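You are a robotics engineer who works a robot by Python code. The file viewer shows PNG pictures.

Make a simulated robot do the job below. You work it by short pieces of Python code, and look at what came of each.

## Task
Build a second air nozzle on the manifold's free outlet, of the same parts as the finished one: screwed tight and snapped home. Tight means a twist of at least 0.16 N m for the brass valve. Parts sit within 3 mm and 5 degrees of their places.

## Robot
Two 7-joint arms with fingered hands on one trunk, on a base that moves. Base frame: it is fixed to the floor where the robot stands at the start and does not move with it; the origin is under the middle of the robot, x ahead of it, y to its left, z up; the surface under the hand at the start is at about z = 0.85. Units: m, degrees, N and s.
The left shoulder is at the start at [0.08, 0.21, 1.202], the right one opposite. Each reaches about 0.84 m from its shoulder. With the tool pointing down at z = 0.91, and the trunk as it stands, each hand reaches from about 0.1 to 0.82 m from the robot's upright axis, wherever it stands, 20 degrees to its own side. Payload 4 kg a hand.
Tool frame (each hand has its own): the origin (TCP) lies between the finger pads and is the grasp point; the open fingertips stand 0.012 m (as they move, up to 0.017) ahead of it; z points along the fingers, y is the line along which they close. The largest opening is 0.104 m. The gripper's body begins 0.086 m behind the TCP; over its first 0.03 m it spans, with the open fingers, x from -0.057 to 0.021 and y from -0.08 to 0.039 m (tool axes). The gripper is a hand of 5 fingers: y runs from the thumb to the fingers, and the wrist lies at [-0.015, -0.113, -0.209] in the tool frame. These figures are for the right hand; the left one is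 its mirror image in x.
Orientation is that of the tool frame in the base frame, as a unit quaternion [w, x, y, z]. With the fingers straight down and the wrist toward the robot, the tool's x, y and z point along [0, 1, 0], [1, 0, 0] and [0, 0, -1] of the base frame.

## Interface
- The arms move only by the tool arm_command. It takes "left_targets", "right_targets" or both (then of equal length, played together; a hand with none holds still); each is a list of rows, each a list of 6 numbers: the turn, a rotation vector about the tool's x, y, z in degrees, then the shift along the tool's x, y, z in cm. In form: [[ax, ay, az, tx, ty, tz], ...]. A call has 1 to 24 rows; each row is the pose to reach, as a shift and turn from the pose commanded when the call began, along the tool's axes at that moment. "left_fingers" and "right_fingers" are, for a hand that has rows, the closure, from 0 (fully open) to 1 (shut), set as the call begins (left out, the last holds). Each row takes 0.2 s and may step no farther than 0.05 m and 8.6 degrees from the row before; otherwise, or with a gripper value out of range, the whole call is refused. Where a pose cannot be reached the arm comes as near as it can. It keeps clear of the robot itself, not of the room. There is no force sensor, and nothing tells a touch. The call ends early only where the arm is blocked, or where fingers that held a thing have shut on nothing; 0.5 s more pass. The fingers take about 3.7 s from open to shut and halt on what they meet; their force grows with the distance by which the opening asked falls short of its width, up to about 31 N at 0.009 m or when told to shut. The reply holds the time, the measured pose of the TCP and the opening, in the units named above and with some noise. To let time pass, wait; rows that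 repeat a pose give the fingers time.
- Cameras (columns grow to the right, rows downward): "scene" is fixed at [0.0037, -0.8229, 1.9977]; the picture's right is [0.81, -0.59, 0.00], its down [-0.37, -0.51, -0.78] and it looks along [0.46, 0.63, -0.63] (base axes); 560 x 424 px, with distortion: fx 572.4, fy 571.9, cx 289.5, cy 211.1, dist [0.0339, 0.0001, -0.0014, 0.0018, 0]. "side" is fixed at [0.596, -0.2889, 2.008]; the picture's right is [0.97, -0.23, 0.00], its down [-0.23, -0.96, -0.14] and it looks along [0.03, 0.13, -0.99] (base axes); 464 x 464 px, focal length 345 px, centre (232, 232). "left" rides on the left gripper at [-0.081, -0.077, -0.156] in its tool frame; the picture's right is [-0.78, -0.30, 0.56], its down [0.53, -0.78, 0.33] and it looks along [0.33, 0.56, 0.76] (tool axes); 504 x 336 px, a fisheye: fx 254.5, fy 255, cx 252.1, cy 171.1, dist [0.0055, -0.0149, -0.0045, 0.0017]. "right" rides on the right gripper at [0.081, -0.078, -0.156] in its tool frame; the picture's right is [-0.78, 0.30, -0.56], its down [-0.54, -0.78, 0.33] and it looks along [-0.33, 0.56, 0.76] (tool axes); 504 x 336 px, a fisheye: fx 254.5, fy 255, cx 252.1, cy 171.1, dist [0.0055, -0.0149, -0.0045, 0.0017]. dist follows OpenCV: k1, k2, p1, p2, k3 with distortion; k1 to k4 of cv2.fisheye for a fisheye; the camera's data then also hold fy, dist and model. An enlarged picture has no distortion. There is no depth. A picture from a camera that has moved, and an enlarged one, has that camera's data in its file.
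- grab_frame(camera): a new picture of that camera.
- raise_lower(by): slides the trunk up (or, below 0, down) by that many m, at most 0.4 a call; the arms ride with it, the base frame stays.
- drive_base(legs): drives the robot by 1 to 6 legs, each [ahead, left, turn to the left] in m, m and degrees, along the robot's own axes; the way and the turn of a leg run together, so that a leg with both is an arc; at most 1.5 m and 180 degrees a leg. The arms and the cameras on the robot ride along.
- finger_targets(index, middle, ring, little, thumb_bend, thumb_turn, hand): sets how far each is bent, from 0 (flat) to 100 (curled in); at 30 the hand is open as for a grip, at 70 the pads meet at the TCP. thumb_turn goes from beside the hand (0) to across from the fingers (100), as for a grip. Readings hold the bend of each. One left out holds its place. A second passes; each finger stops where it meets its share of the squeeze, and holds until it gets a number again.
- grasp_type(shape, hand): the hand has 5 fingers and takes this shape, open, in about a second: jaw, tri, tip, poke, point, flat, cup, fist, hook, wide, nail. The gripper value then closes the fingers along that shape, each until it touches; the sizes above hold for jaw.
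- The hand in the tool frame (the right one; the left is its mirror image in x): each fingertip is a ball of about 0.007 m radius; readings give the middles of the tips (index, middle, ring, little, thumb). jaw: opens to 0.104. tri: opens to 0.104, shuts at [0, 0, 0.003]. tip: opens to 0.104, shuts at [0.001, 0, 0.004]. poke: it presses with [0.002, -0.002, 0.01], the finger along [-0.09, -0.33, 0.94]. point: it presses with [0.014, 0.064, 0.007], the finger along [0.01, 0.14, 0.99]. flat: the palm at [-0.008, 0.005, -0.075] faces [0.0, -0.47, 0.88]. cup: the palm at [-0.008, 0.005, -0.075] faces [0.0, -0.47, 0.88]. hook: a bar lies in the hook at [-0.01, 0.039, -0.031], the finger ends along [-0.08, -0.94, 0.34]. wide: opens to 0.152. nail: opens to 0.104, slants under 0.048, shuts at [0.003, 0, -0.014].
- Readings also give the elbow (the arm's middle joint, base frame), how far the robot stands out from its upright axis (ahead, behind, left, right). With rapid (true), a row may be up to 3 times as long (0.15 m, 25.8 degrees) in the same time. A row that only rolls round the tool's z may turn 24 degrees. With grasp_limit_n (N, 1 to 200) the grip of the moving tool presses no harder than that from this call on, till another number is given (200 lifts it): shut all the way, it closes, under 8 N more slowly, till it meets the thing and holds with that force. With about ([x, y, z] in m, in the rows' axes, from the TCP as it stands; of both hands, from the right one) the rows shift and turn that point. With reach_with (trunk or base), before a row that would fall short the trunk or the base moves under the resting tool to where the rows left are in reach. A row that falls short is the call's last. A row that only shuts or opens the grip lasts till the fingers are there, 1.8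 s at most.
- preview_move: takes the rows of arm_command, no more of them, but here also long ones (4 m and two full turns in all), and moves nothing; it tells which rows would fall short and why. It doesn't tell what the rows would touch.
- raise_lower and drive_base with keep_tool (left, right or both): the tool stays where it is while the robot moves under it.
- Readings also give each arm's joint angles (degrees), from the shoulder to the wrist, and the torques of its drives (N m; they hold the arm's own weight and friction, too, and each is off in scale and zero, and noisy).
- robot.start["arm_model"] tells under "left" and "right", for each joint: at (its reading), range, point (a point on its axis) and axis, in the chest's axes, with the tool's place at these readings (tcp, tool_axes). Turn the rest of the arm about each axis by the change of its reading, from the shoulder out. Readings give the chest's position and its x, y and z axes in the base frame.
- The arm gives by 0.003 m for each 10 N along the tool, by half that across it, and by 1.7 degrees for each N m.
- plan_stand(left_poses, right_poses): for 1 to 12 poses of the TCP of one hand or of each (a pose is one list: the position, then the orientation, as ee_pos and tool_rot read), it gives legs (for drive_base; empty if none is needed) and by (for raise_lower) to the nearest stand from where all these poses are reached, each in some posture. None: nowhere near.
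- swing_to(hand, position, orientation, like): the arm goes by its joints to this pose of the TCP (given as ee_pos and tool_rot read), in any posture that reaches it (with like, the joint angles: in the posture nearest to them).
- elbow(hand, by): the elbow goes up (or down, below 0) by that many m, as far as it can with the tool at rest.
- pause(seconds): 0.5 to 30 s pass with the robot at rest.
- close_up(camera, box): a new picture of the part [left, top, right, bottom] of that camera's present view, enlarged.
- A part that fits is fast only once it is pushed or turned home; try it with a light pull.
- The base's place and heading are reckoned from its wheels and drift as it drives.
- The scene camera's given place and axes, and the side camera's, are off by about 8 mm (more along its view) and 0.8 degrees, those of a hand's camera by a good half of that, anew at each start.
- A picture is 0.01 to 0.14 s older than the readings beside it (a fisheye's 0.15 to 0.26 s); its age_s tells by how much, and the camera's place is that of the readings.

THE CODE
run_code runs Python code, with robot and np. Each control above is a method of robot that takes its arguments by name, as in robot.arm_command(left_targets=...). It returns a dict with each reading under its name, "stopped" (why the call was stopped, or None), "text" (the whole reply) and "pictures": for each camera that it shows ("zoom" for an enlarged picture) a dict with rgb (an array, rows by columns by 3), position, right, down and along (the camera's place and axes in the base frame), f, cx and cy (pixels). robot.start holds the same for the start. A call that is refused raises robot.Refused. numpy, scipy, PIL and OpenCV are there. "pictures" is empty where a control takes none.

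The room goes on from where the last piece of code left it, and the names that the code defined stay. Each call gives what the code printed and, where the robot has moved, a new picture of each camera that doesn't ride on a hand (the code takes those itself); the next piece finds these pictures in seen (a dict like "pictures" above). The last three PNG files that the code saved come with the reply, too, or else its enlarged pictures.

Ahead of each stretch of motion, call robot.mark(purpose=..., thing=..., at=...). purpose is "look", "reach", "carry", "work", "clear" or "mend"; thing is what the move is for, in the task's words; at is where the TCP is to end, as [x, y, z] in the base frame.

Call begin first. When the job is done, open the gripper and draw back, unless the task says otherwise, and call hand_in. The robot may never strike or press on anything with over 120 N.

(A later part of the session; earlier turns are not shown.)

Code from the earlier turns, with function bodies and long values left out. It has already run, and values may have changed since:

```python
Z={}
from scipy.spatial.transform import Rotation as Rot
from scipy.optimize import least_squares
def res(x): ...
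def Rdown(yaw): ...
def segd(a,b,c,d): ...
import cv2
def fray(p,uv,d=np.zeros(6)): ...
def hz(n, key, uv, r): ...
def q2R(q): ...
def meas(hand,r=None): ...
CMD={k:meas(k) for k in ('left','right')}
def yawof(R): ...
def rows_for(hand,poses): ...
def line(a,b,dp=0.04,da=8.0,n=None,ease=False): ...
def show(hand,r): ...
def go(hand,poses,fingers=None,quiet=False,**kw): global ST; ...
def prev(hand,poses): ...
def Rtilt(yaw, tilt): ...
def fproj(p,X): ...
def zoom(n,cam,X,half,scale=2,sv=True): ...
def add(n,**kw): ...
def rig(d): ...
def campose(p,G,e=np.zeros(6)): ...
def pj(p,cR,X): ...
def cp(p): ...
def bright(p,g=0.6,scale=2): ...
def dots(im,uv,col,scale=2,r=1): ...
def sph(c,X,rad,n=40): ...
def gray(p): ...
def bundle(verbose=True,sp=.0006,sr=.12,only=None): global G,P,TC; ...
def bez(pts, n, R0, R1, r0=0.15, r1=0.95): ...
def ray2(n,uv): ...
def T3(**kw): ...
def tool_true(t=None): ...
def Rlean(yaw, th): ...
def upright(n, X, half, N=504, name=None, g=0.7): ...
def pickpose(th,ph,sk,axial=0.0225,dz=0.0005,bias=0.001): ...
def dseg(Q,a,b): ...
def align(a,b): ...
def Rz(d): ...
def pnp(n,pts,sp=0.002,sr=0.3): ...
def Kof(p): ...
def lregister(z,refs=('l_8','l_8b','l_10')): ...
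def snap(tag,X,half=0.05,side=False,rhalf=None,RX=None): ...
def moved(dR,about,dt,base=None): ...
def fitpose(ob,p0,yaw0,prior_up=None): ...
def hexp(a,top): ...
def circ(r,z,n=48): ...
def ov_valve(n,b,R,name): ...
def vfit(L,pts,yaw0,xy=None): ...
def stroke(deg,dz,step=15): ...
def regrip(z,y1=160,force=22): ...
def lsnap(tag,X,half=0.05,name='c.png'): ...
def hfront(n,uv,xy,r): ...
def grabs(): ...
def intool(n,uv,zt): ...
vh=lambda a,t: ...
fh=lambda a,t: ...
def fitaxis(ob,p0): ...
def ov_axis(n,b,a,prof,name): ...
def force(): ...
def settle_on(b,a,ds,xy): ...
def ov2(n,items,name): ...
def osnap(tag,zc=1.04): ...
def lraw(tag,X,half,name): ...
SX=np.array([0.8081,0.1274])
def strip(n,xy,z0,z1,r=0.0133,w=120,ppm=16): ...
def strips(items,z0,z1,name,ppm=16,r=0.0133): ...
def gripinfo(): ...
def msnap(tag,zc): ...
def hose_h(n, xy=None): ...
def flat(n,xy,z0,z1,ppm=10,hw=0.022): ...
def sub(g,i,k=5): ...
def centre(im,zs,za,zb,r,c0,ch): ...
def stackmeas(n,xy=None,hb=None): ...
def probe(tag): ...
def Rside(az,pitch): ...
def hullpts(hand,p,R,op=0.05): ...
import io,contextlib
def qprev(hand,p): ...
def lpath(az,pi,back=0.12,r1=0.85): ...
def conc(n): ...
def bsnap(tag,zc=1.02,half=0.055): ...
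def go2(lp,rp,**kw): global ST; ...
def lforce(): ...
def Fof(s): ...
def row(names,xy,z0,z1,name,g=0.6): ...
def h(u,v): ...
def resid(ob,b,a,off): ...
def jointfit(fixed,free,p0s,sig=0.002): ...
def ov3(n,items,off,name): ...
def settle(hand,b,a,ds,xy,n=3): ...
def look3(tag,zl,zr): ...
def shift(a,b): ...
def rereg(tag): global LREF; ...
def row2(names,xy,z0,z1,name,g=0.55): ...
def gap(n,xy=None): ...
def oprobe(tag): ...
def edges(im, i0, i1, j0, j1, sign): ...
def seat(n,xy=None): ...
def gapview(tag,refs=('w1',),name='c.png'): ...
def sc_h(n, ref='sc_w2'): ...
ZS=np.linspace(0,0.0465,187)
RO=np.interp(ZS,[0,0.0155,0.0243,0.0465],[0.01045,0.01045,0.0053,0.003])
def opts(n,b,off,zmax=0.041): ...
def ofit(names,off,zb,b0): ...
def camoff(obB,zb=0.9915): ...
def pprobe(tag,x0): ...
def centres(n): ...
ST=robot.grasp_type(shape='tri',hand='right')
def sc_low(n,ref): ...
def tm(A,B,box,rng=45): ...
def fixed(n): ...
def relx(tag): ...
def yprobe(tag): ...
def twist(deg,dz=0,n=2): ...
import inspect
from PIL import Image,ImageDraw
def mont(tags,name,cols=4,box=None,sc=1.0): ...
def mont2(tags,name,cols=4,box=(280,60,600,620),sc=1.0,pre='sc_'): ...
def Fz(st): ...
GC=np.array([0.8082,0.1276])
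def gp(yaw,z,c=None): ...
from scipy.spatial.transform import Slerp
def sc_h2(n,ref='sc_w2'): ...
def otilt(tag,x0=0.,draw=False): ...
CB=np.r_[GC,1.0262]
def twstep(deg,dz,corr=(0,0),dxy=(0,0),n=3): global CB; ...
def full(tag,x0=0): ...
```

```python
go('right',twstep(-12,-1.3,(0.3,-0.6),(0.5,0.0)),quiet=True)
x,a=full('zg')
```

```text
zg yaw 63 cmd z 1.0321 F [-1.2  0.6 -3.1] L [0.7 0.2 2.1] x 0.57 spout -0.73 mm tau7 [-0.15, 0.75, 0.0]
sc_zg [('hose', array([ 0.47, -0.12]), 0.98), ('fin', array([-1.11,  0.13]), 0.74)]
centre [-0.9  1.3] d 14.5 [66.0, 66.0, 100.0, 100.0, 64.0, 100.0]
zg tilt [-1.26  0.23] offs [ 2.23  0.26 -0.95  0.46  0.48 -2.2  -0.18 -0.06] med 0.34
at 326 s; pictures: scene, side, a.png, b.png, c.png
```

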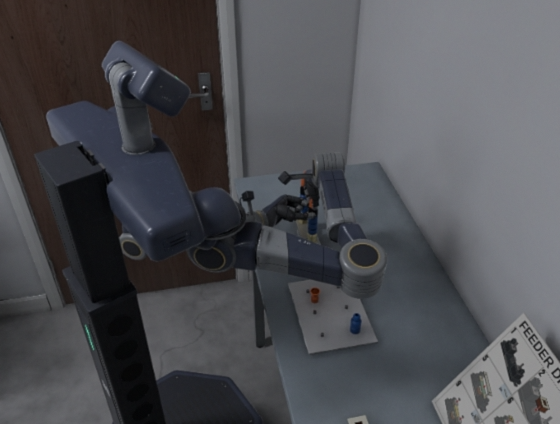

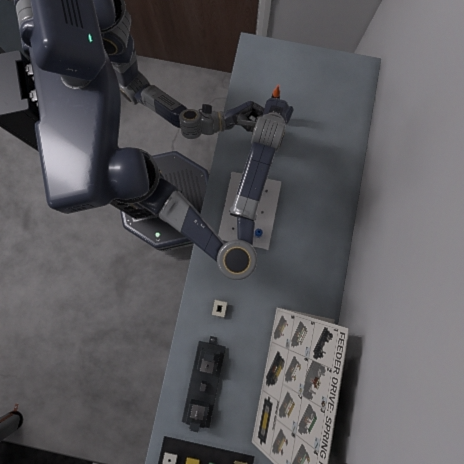

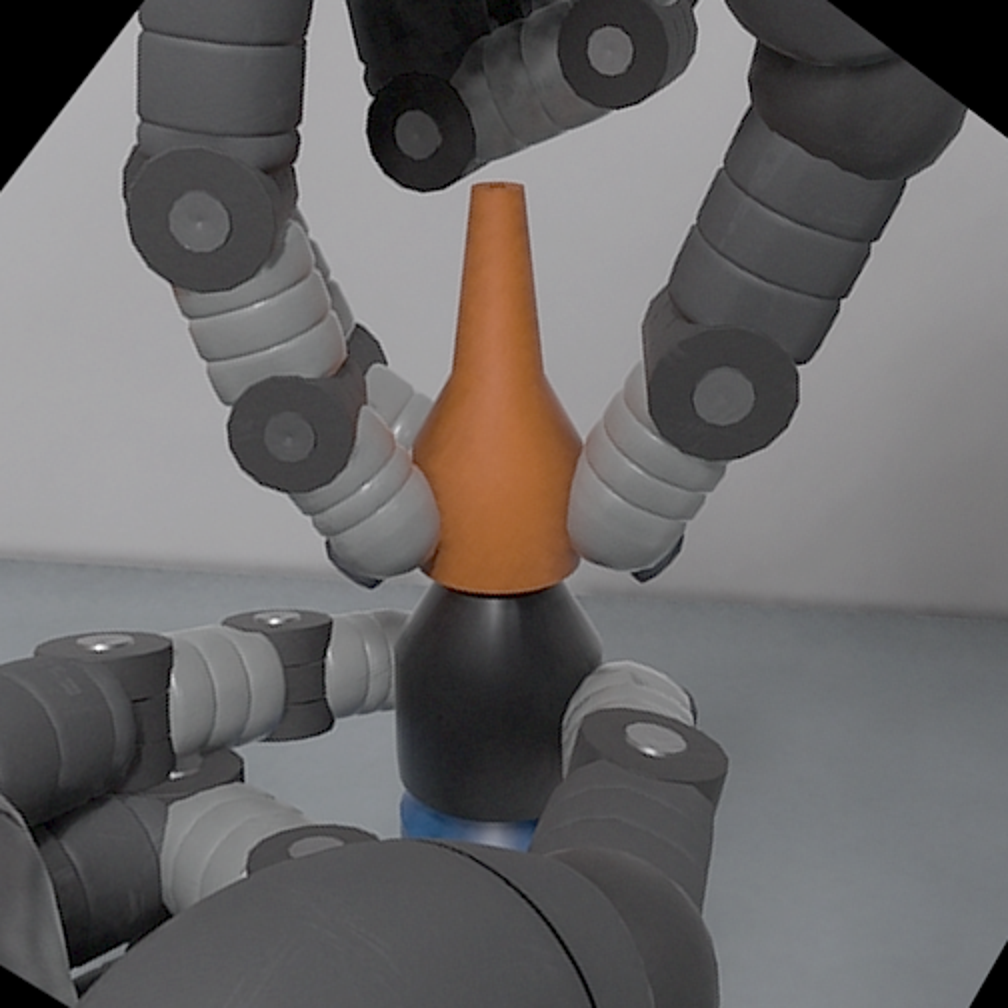

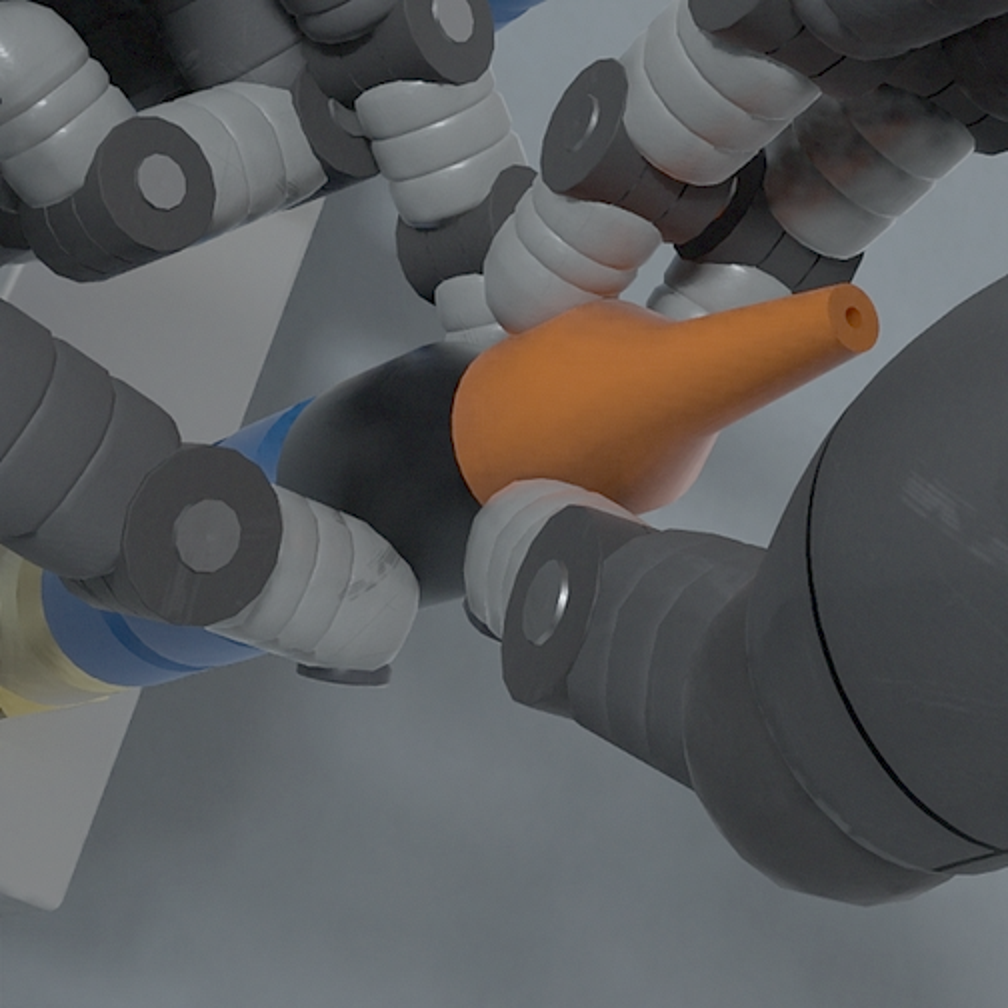

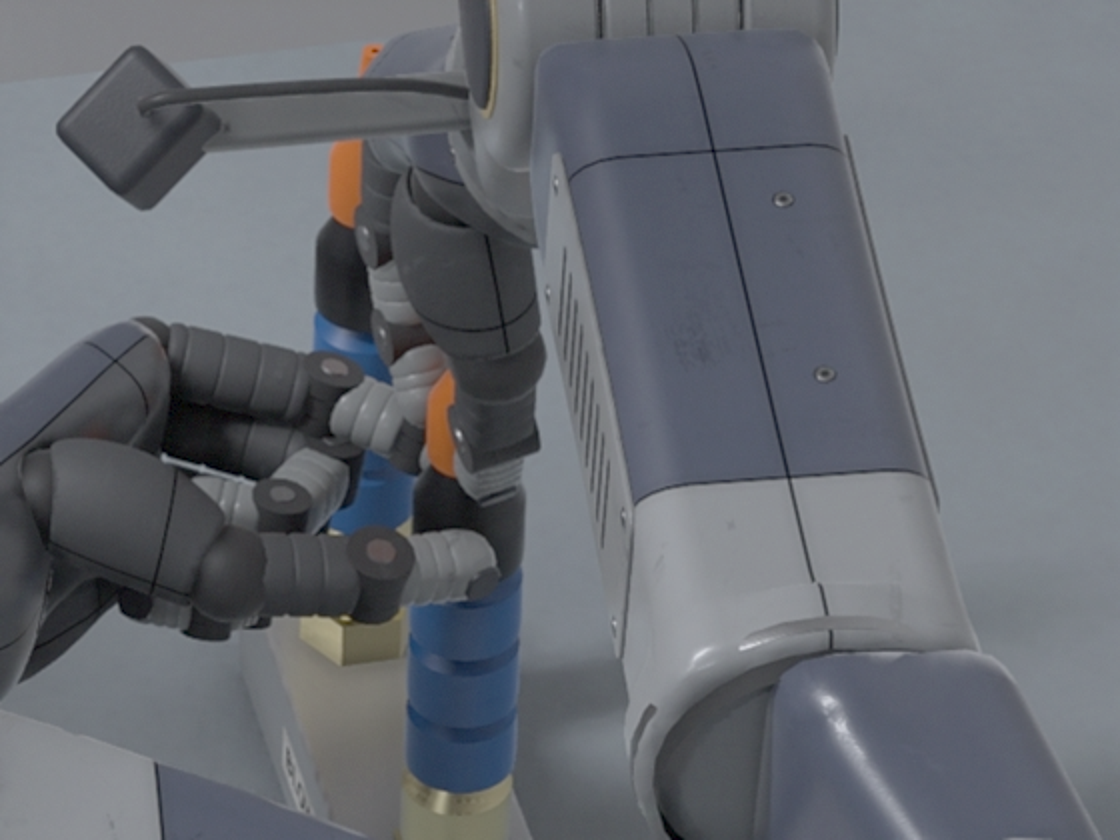

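```python
go('right',twstep(-5,-1.2,(1.4,-0.2),(0.0,0.0)),quiet=True)
x,a=full('zh')
```

```text
zh yaw 58 cmd z 1.0309 F [-1.1 -0.2 -4.4] L [ 1.6 -0.6  0.8] x 0.06 spout -0.78 mm tau7 [-0.09, 0.43, -0.13]
sc_zh [('hose', array([0.14, 0.94]), 0.98), ('fin', array([-0.5 ,  0.03]), 0.92)]
centre [-1.   0.9] d 14.8 [66.0, 66.0, 100.0, 100.0, 64.0, 100.0]
zh tilt [-0.25 -0.15] offs [ 2.25  0.7  -0.22  0.47  2.65 -0.51 -0.16 -0.04] med 0.35
at 327 s; pictures: scene, side, a.png, b.png, c.png
```

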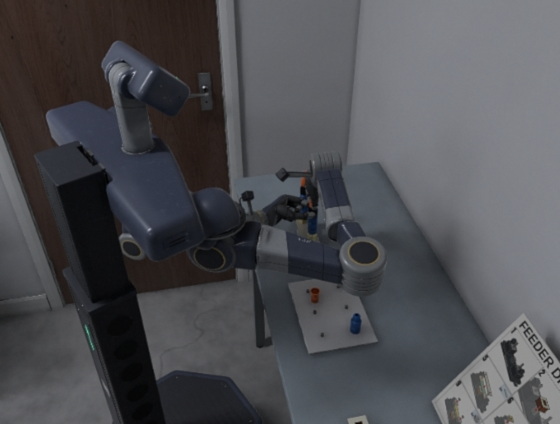

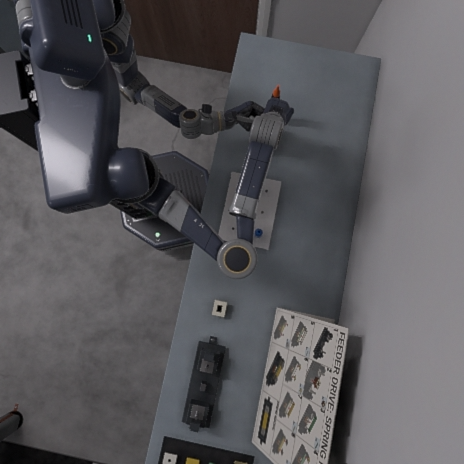

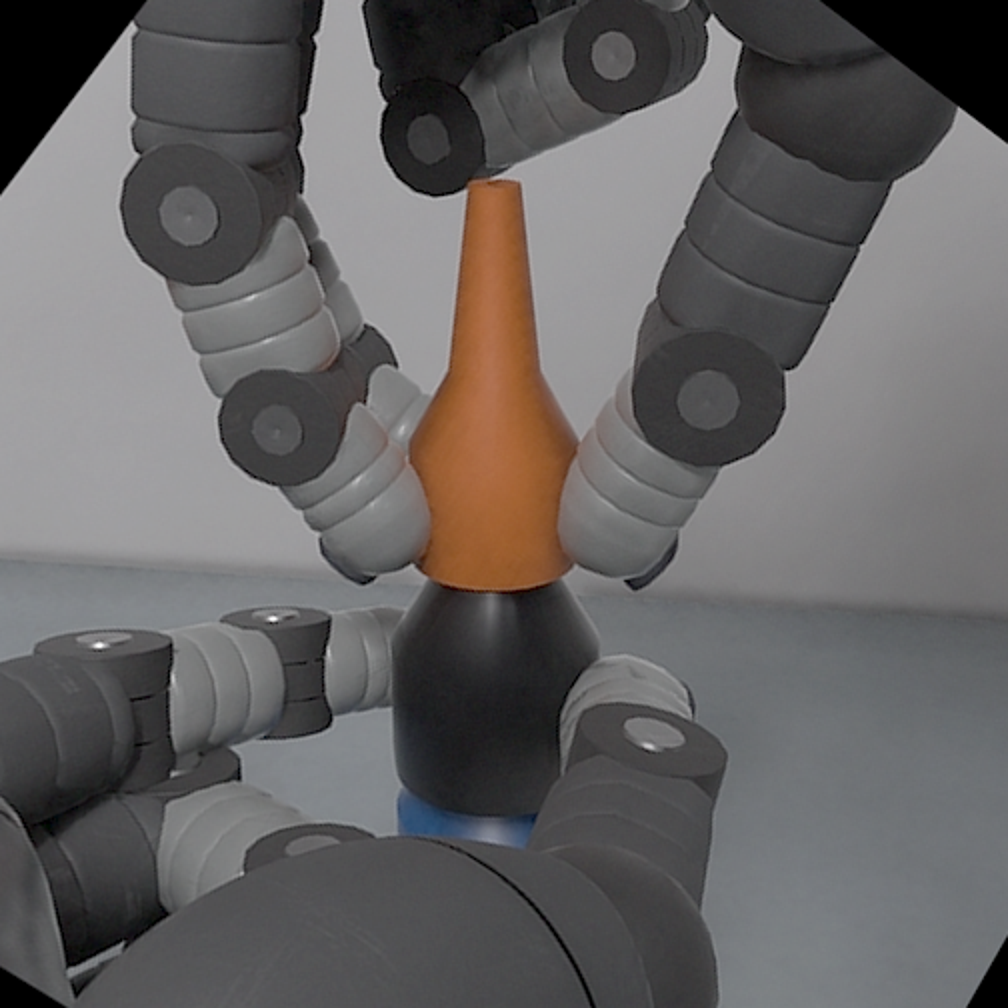

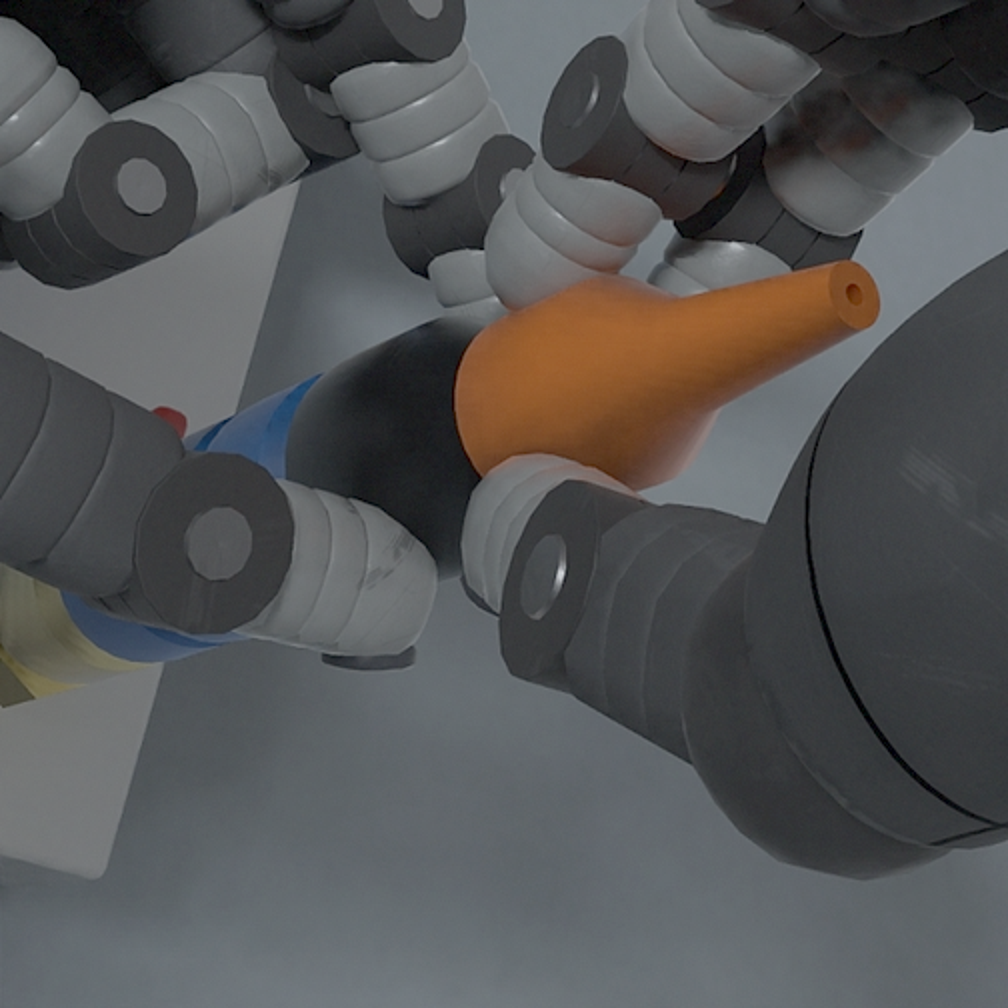

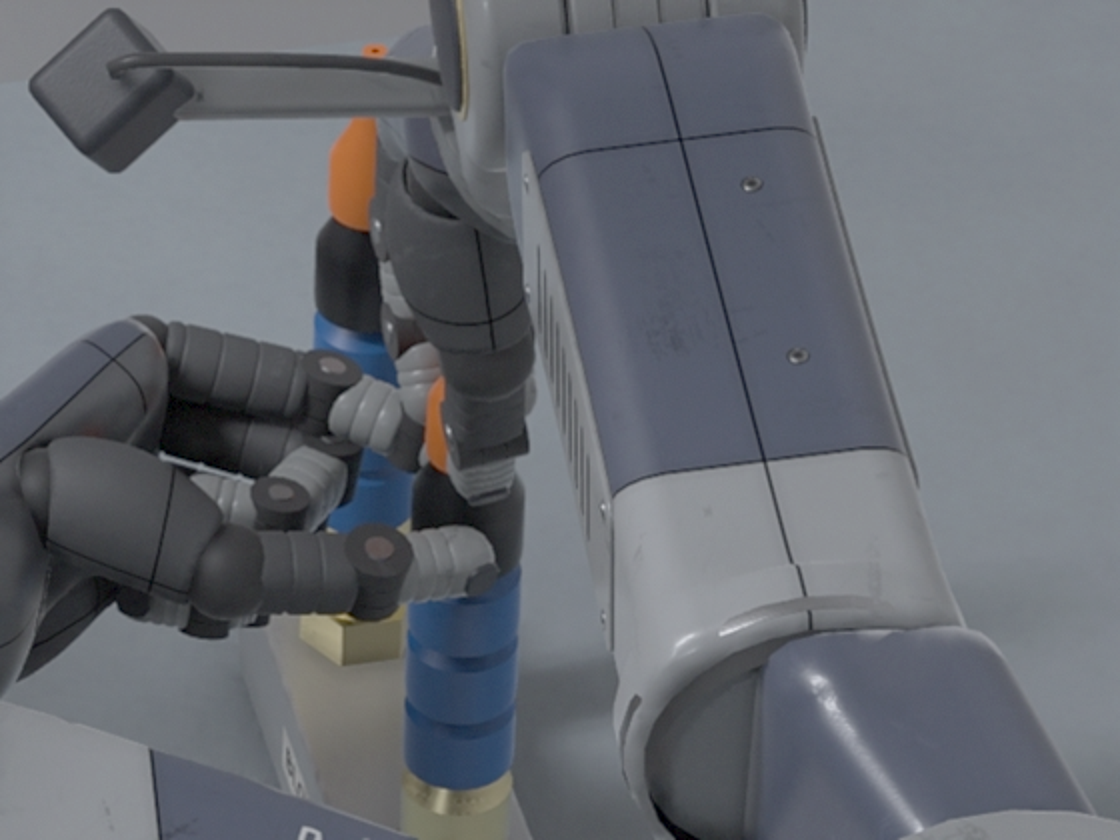

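```python
go('right',twstep(0,-2.5),quiet=True)
x,a=full('zi')
if x>-0.45:
    go('right',twstep(0,-3.0),quiet=True)
    x,a=full('zj')
```

```text
zi yaw 58 cmd z 1.0284 F [-0.9  0.7 -7.9] L [ 0.6 -1.   0.4] x -0.98 spout -0.54 mm tau7 [-0.07, 0.16, -0.13]
sc_zi [('hose', array([0.16, 0.95]), 0.96), ('fin', array([-0.51,  0.06]), 0.94)]
centre [0.9 0.2] d 14.3 [66.0, 67.0, 100.0, 100.0, 64.0, 100.0]
zi tilt [-0.76 -0.42] offs [ 1.96  0.53  0.25  1.3   3.44 -1.46 -0.16 -0.03] med 0.32
at 328 s; pictures: scene, side, a.png, b.png, c.png
```

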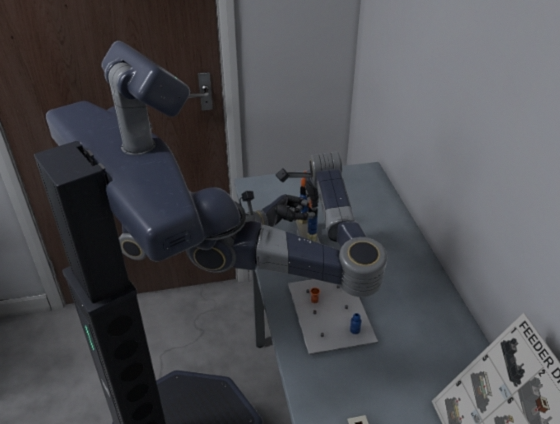

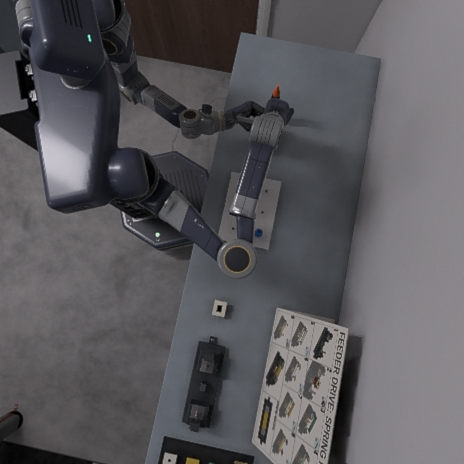

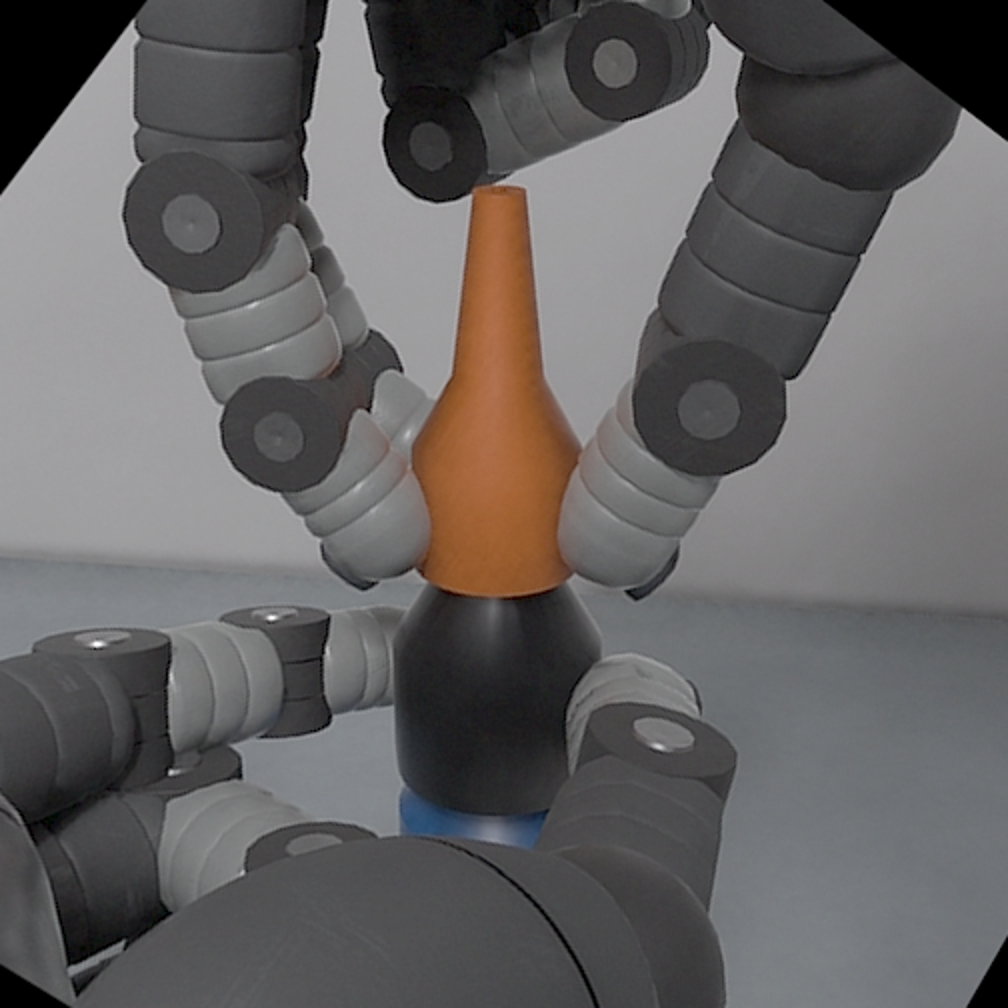

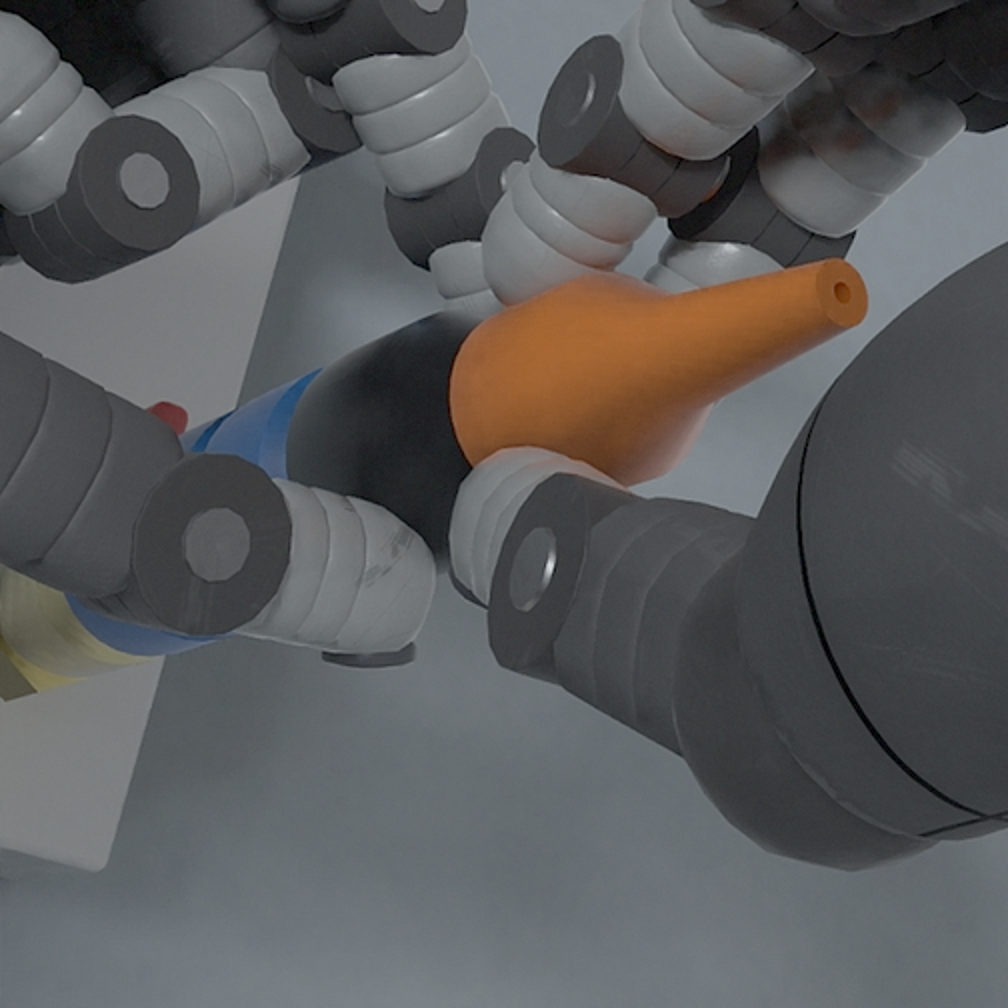

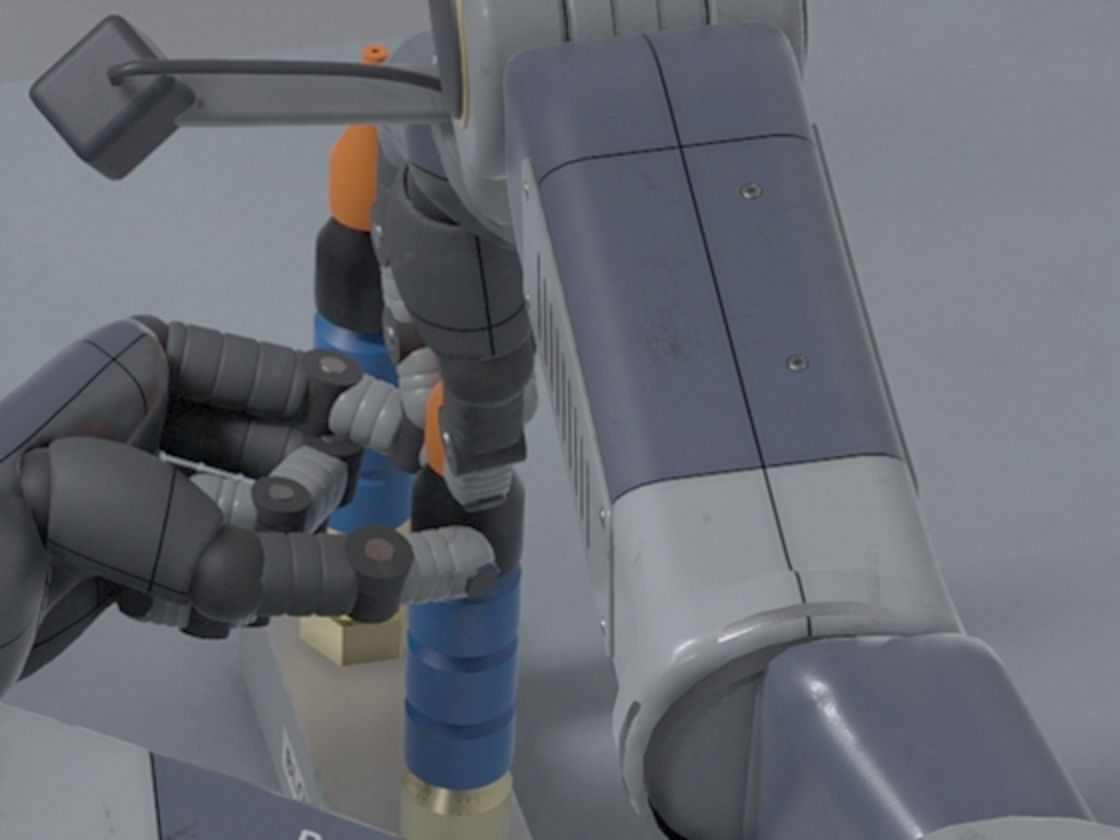

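```python
robot.mark(purpose="reach",thing="orange nozzle tip",at=[float(v) for v in gp(58,1.049)[0]])
p0,R0_=CMD['right'];p1,R1=gp(58,1.049)
sl=Slerp([0,1],Rot.from_matrix([R0_,R1]))
RP=[(p0+(p1-p0)*k,sl(k).as_matrix()) for k in (0.12,0.2,0.27,0.45,0.7,0.92,1,1)]
go2([CMD['left']]*len(RP),RP,left_fingers=0.6,right_fingers=0.76)
x,a=full('zk');print(ST['right_fingertips'],ST['left_opening'])
```

```text
t=330.2 left pos [0.8064 0.1317 1.004 ] err_mm [-0.8  0.8  0.5] rot_err [ 0.07 -0.12 -0.16] yaw 47.8 open 0.042 stopped None
   q [-20.1, -0.7, -34.0, 107.6, 109.1, 53.0, -28.9] tau [-1.0, 3.81, 0.7, 6.99, -0.96, -0.31, -0.16] chest z 1.2035
t=330.2 right pos [0.807  0.1261 1.0482] err_mm [-0.3 -0.5 -0.8] rot_err [ 0.05 -0.25 -0.05] yaw 58.0 open 0.0255 stopped None
   q [43.7, 91.5, -79.5, 103.3, 92.2, -62.6, 2.3] tau [-0.9, 9.09, 5.95, 0.2, -0.07, 1.05, -0.09] chest z 1.2035
zk yaw 58 cmd z 1.0490 F [-1.3 -0.4  1.5] L [ 1.   0.4 -0.5] x -1.37 spout -0.25 mm tau7 [-0.07, 1.05, -0.09]
sc_zk [('hose', array([1.82, 0.98]), 0.71), ('fin', array([ 0.08, -0.17]), 0.85)]
centre [-0.4  0.4] d 20.2 [60.0, 60.0, 95.0, 96.0, 59.0, 100.0]
zk tilt [-1.17 -0.38] offs [ 2.39  0.36 -0.07  1.37  3.38 -2.16 -0.12 -0.  ] med 0.32
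[[0.009, 0.0184, 0.0033], [-0.0091, 0.0187, 0.0037], [-0.0253, -0.0068, -0.0564], [-0.0358, -0.0087, -0.0624], [-0.0005, -0.0198, 0.003]] 0.042
at 330 s; pictures: scene, side, a.png, b.png, c.png
```

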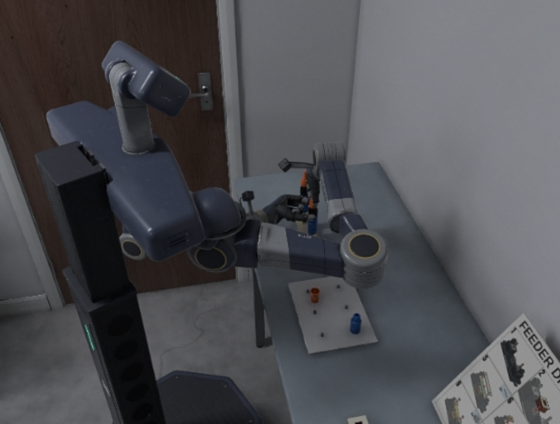

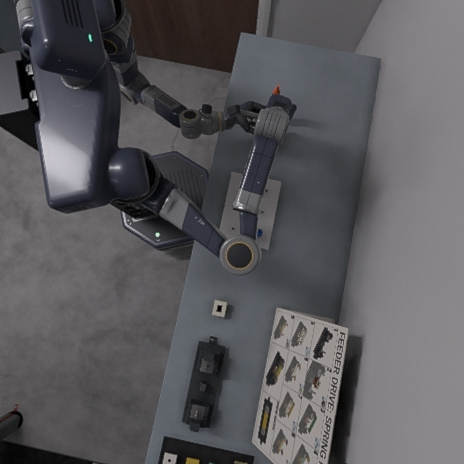

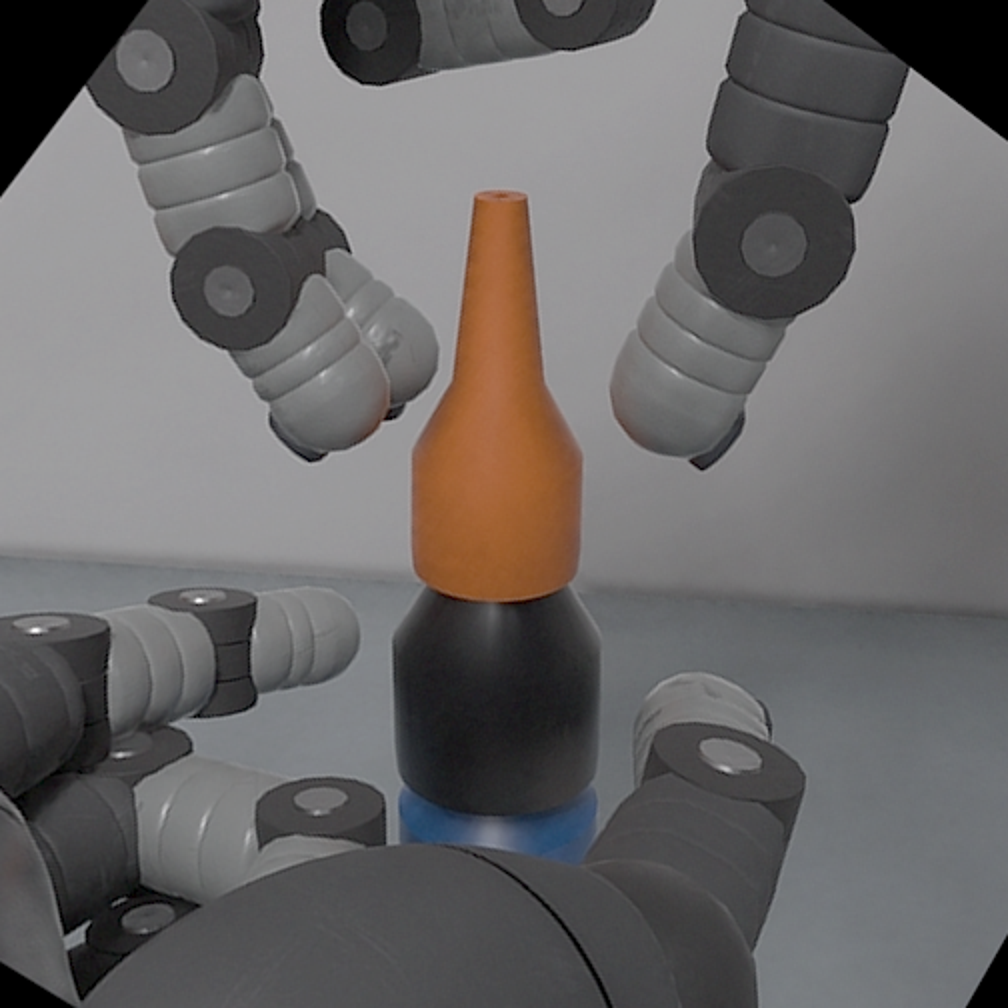

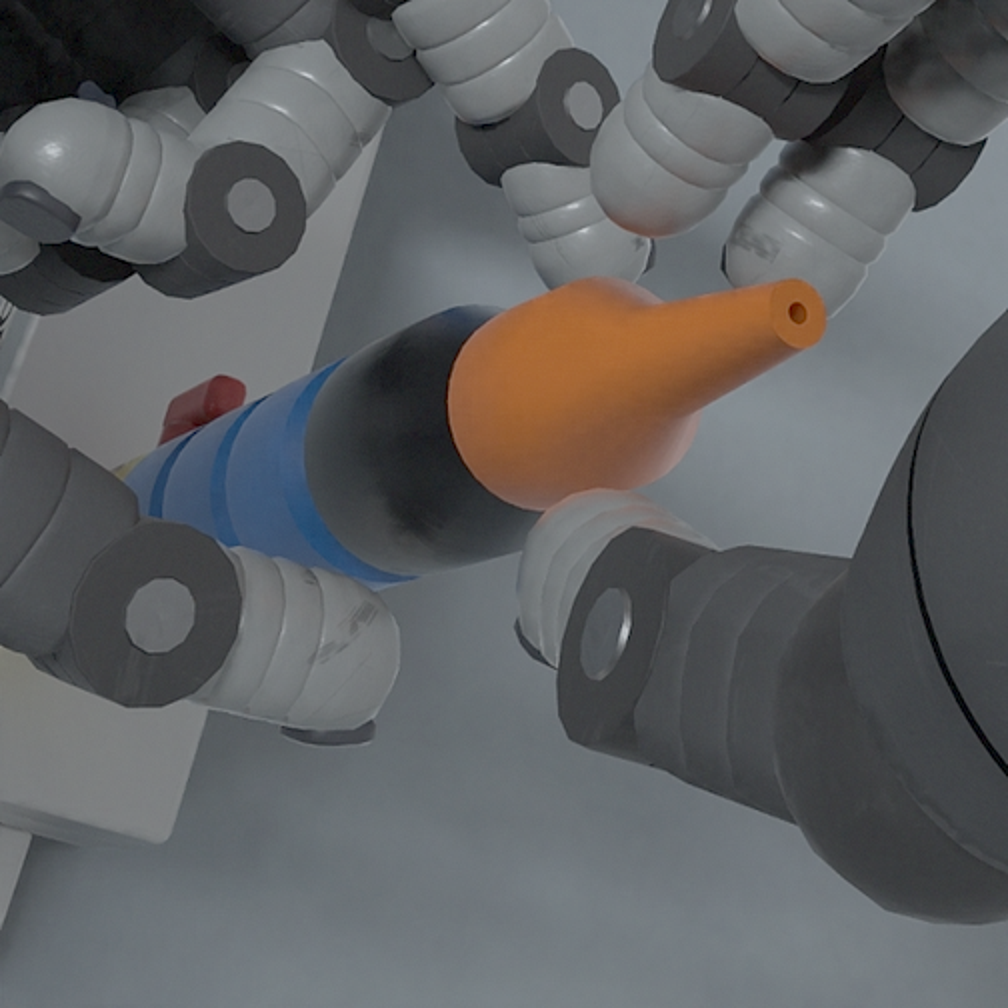

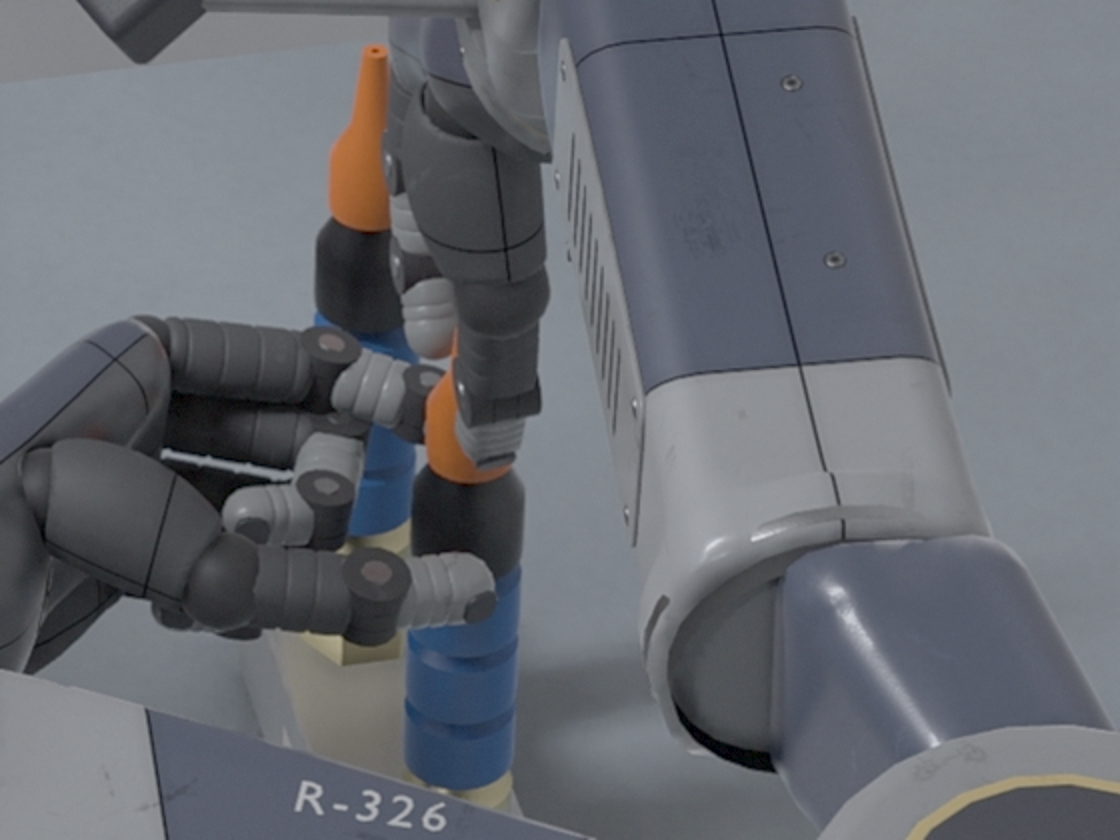

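```python
def hs(tag,ref='zi'):
    a=np.asarray(Z['sc_'+ref]['rgb']).astype('float32')[...,2];b=np.asarray(Z['sc_'+tag]['rgb']).astype('float32')[...,2]
    a=cv2.resize(a[340:392,190:270],None,fx=5,fy=5,interpolation=cv2.INTER_CUBIC);b=cv2.resize(b[340:392,190:270],None,fx=5,fy=5,interpolation=cv2.INTER_CUBIC)
    s,q=shift(a[...,None],b[...,None]);print(tag,'hose side %.2f height %.2f mm (0 = snapped in) q %.2f'%(s[0]*2/2.25,-s[1]*2/1.86,q));return -s[1]*2/1.86
for t in ('w2','y1','z1','z2','z3','z5','ze','zf','zg','zh','zk'): hs(t)
src=inspect.getsource(otilt).replace("a=np.r_[x[:2],1];return a/np.linalg.norm(a)","a=np.r_[x[:2],1];OB[tag]=(b0+x[2:5],b0+x[5:8],a/np.linalg.norm(a));return a/np.linalg.norm(a)")
OB={};exec(src)
print(Z['r_zk']['tool'],Z['r_zk']['rtool'])
for t,x0,hh in (('y3',2,.009),('z1',0,.009),('zf',1,.009),('zg',0.5,.009),('zh',1,.009),('zi',0,.008),('zk',0,.024)):
    with contextlib.redirect_stdout(io.StringIO()): otilt(t,x0)
    tp,tR=Z['r_'+t]['rtool'];bl,br,a=OB[t];print(t,(tR.T@(br+a*hh-tp)*1000).round(1),(tR.T@(bl+a*hh-tp)*1000).round(1))
```

```text
Traceback (most recent call last):
  File "code234", line 5, in <module>
    for t in ('w2','y1','z1','z2','z3','z5','ze','zf','zg','zh','zk'): hs(t)
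                                                                       ~~^^^
  File "code234", line 4, in hs
    s,q=shift(a[...,None],b[...,None]);print(tag,'hose side %.2f height %.2f mm (0 = snapped in) q %.2f'%(s[0]*2/2.25,-s[1]*2/1.86,q));return -s[1]*2/1.86
        ~~~~~^^^^^^^^^^^^^^^^^^^^^^^^^
  File "code167", line 6, in shift
    return np.array([i+px(r[j,i-1:i+2])-m,j+px(r[j-1:j+2,i])-m])/10,r.max()
                                            ~~^^^^^^^^^^^^^^
  File "code167", line 5, in <lambda>
    px=lambda v:0.5*(v[0]-v[2])/(v[0]-2*v[1]+v[2])
                     ~^^^
IndexError: index 0 is out of bounds for axis 0 with size 0
at 330 s; pictures: none, as the robot has not moved
```

```python
print(Z['sc_zk']['rgb'].shape,Z['sc_w2']['rgb'].shape,Z['sc_w2']['cx'],Z['sc_zk']['cx'],Z['sc_w2']['cy'],Z['sc_zk']['cy'])
for t in ('y1','z1','z2','z3','z5','ze','zf','zg','zh','zk'):
    try: hs(t)
    except Exception as e: print(t,'fail')
src=inspect.getsource(otilt).replace("a=np.r_[x[:2],1];return a/np.linalg.norm(a)","a=np.r_[x[:2],1];OB[tag]=(b0+x[2:5],b0+x[5:8],a/np.linalg.norm(a));return a/np.linalg.norm(a)")
OB={};exec(src)
print(Z['r_zk']['tool'],Z['r_zk']['rtool'])
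for t,x0,hh in (('y3',2,.009),('z1',0,.009),('zf',1,.009),('zg',0.5,.009),('zh',1,.009),('zi',0,.008),('zk',0,.024)):
    with contextlib.redirect_stdout(io.StringIO()): otilt(t,x0)
    tp,tR=Z['r_'+t]['tool'];bl,br,a=OB[t];print(t,(tR.T@(br+a*hh-tp)*1000).round(1),(tR.T@(bl+a*hh-tp)*1000).round(1))
```

```text
(420, 560, 3) (420, 560, 3) 96.5 96.5 257.2 257.2
y1 fail
z1 hose side -0.40 height -1.17 mm (0 = snapped in) q 0.97
z2 hose side 0.04 height -0.02 mm (0 = snapped in) q 0.98
z3 hose side 0.02 height -0.10 mm (0 = snapped in) q 0.98
z5 hose side 0.02 height 0.05 mm (0 = snapped in) q 0.99
ze hose side 0.34 height -0.72 mm (0 = snapped in) q 0.97
zf hose side 0.29 height -0.60 mm (0 = snapped in) q 0.98
zg hose side 0.43 height -0.86 mm (0 = snapped in) q 0.98
zh hose side 0.00 height 0.01 mm (0 = snapped in) q 0.99
zk hose side 0.00 height 0.01 mm (0 = snapped in) q 0.97
(array([0.807 , 0.1261, 1.0482]), array([[-0.8476,  0.5306,  0.0044],
       [ 0.5306,  0.8476,  0.0008],
       [-0.0033,  0.003 , -1.    ]])) (array([0.807 , 0.1261, 1.0482]), array([[-0.8476,  0.5306,  0.0044],
       [ 0.5306,  0.8476,  0.0008],
       [-0.0033,  0.003 , -1.    ]]))
y3 [0.2 2.6 6.8] [-1.7  0.5  6.7]
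z1 [0.9 1.9 8.2] [-0.4  0.9  5.7]
zf [-0.9  4.9  4.8] [-2.3  1.8  4. ]
zg [-1.1  2.1  4.8] [-2.8  2.8  3.6]
zh [-0.1  3.8  3.2] [0.6 2.3 1.5]
zi [0.6 4.4 6.5] [-1.7  2.4  4.9]
zk [0.9 4.7 7.1] [-1.7  2.9  5.4]
at 330 s; pictures: none, as the robot has not moved
```

```python
GC2=GC+(Rdown(58)@np.array([0.0003,-0.0007,0]))[:2]
def full(tag):
    x=yprobe(tag)
    try: hs(tag)
    except Exception: print('hose shift > 3')
    gripinfo();print(ST['right_fingertips'][0],ST['right_fingertips'][1],ST['right_fingertips'][4],ST['right_ee_pos'],ST['right_opening'])
    try: a=otilt(tag,x+1)
    except Exception: a=None
    return x,a
robot.mark(purpose="work",thing="orange nozzle tip",at=[float(v) for v in gp(58,1.026,GC2)[0]])
go('right',[gp(58,z,GC2) for z in (1.049,1.049,1.0488,1.0485,1.048,1.046,1.0435,1.041,1.040,1.040)],fingers=0.98,quiet=True,grasp_limit_n=200)
x,a=full('zl')
```

```text
zl yaw 58 cmd z 1.0400 F [ -0.6   0.9 -15.9] L [ 2.6 -0.3 -0.6] x -2.08 spout -3.41 mm tau7 [-0.16, -0.62, -0.24]
zl hose side 0.01 height 0.04 mm (0 = snapped in) q 0.96
centre [2.  2.5] d 11.8 [67.0, 73.0, 100.0, 100.0, 67.0, 100.0]
[0.0089, 0.0121, 0.0031] [-0.0097, 0.0011, 0.0005] [-0.001, -0.0089, 0.0015] [0.8075, 0.1257, 1.0475] 0.0058
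zl tilt [-24.96   9.2 ] offs [-11.25   2.97  10.18 -90.17 -30.54 133.24  -0.76  -2.93] med 0.19
at 333 s; pictures: scene, side, a.png, b.png, c.png
```

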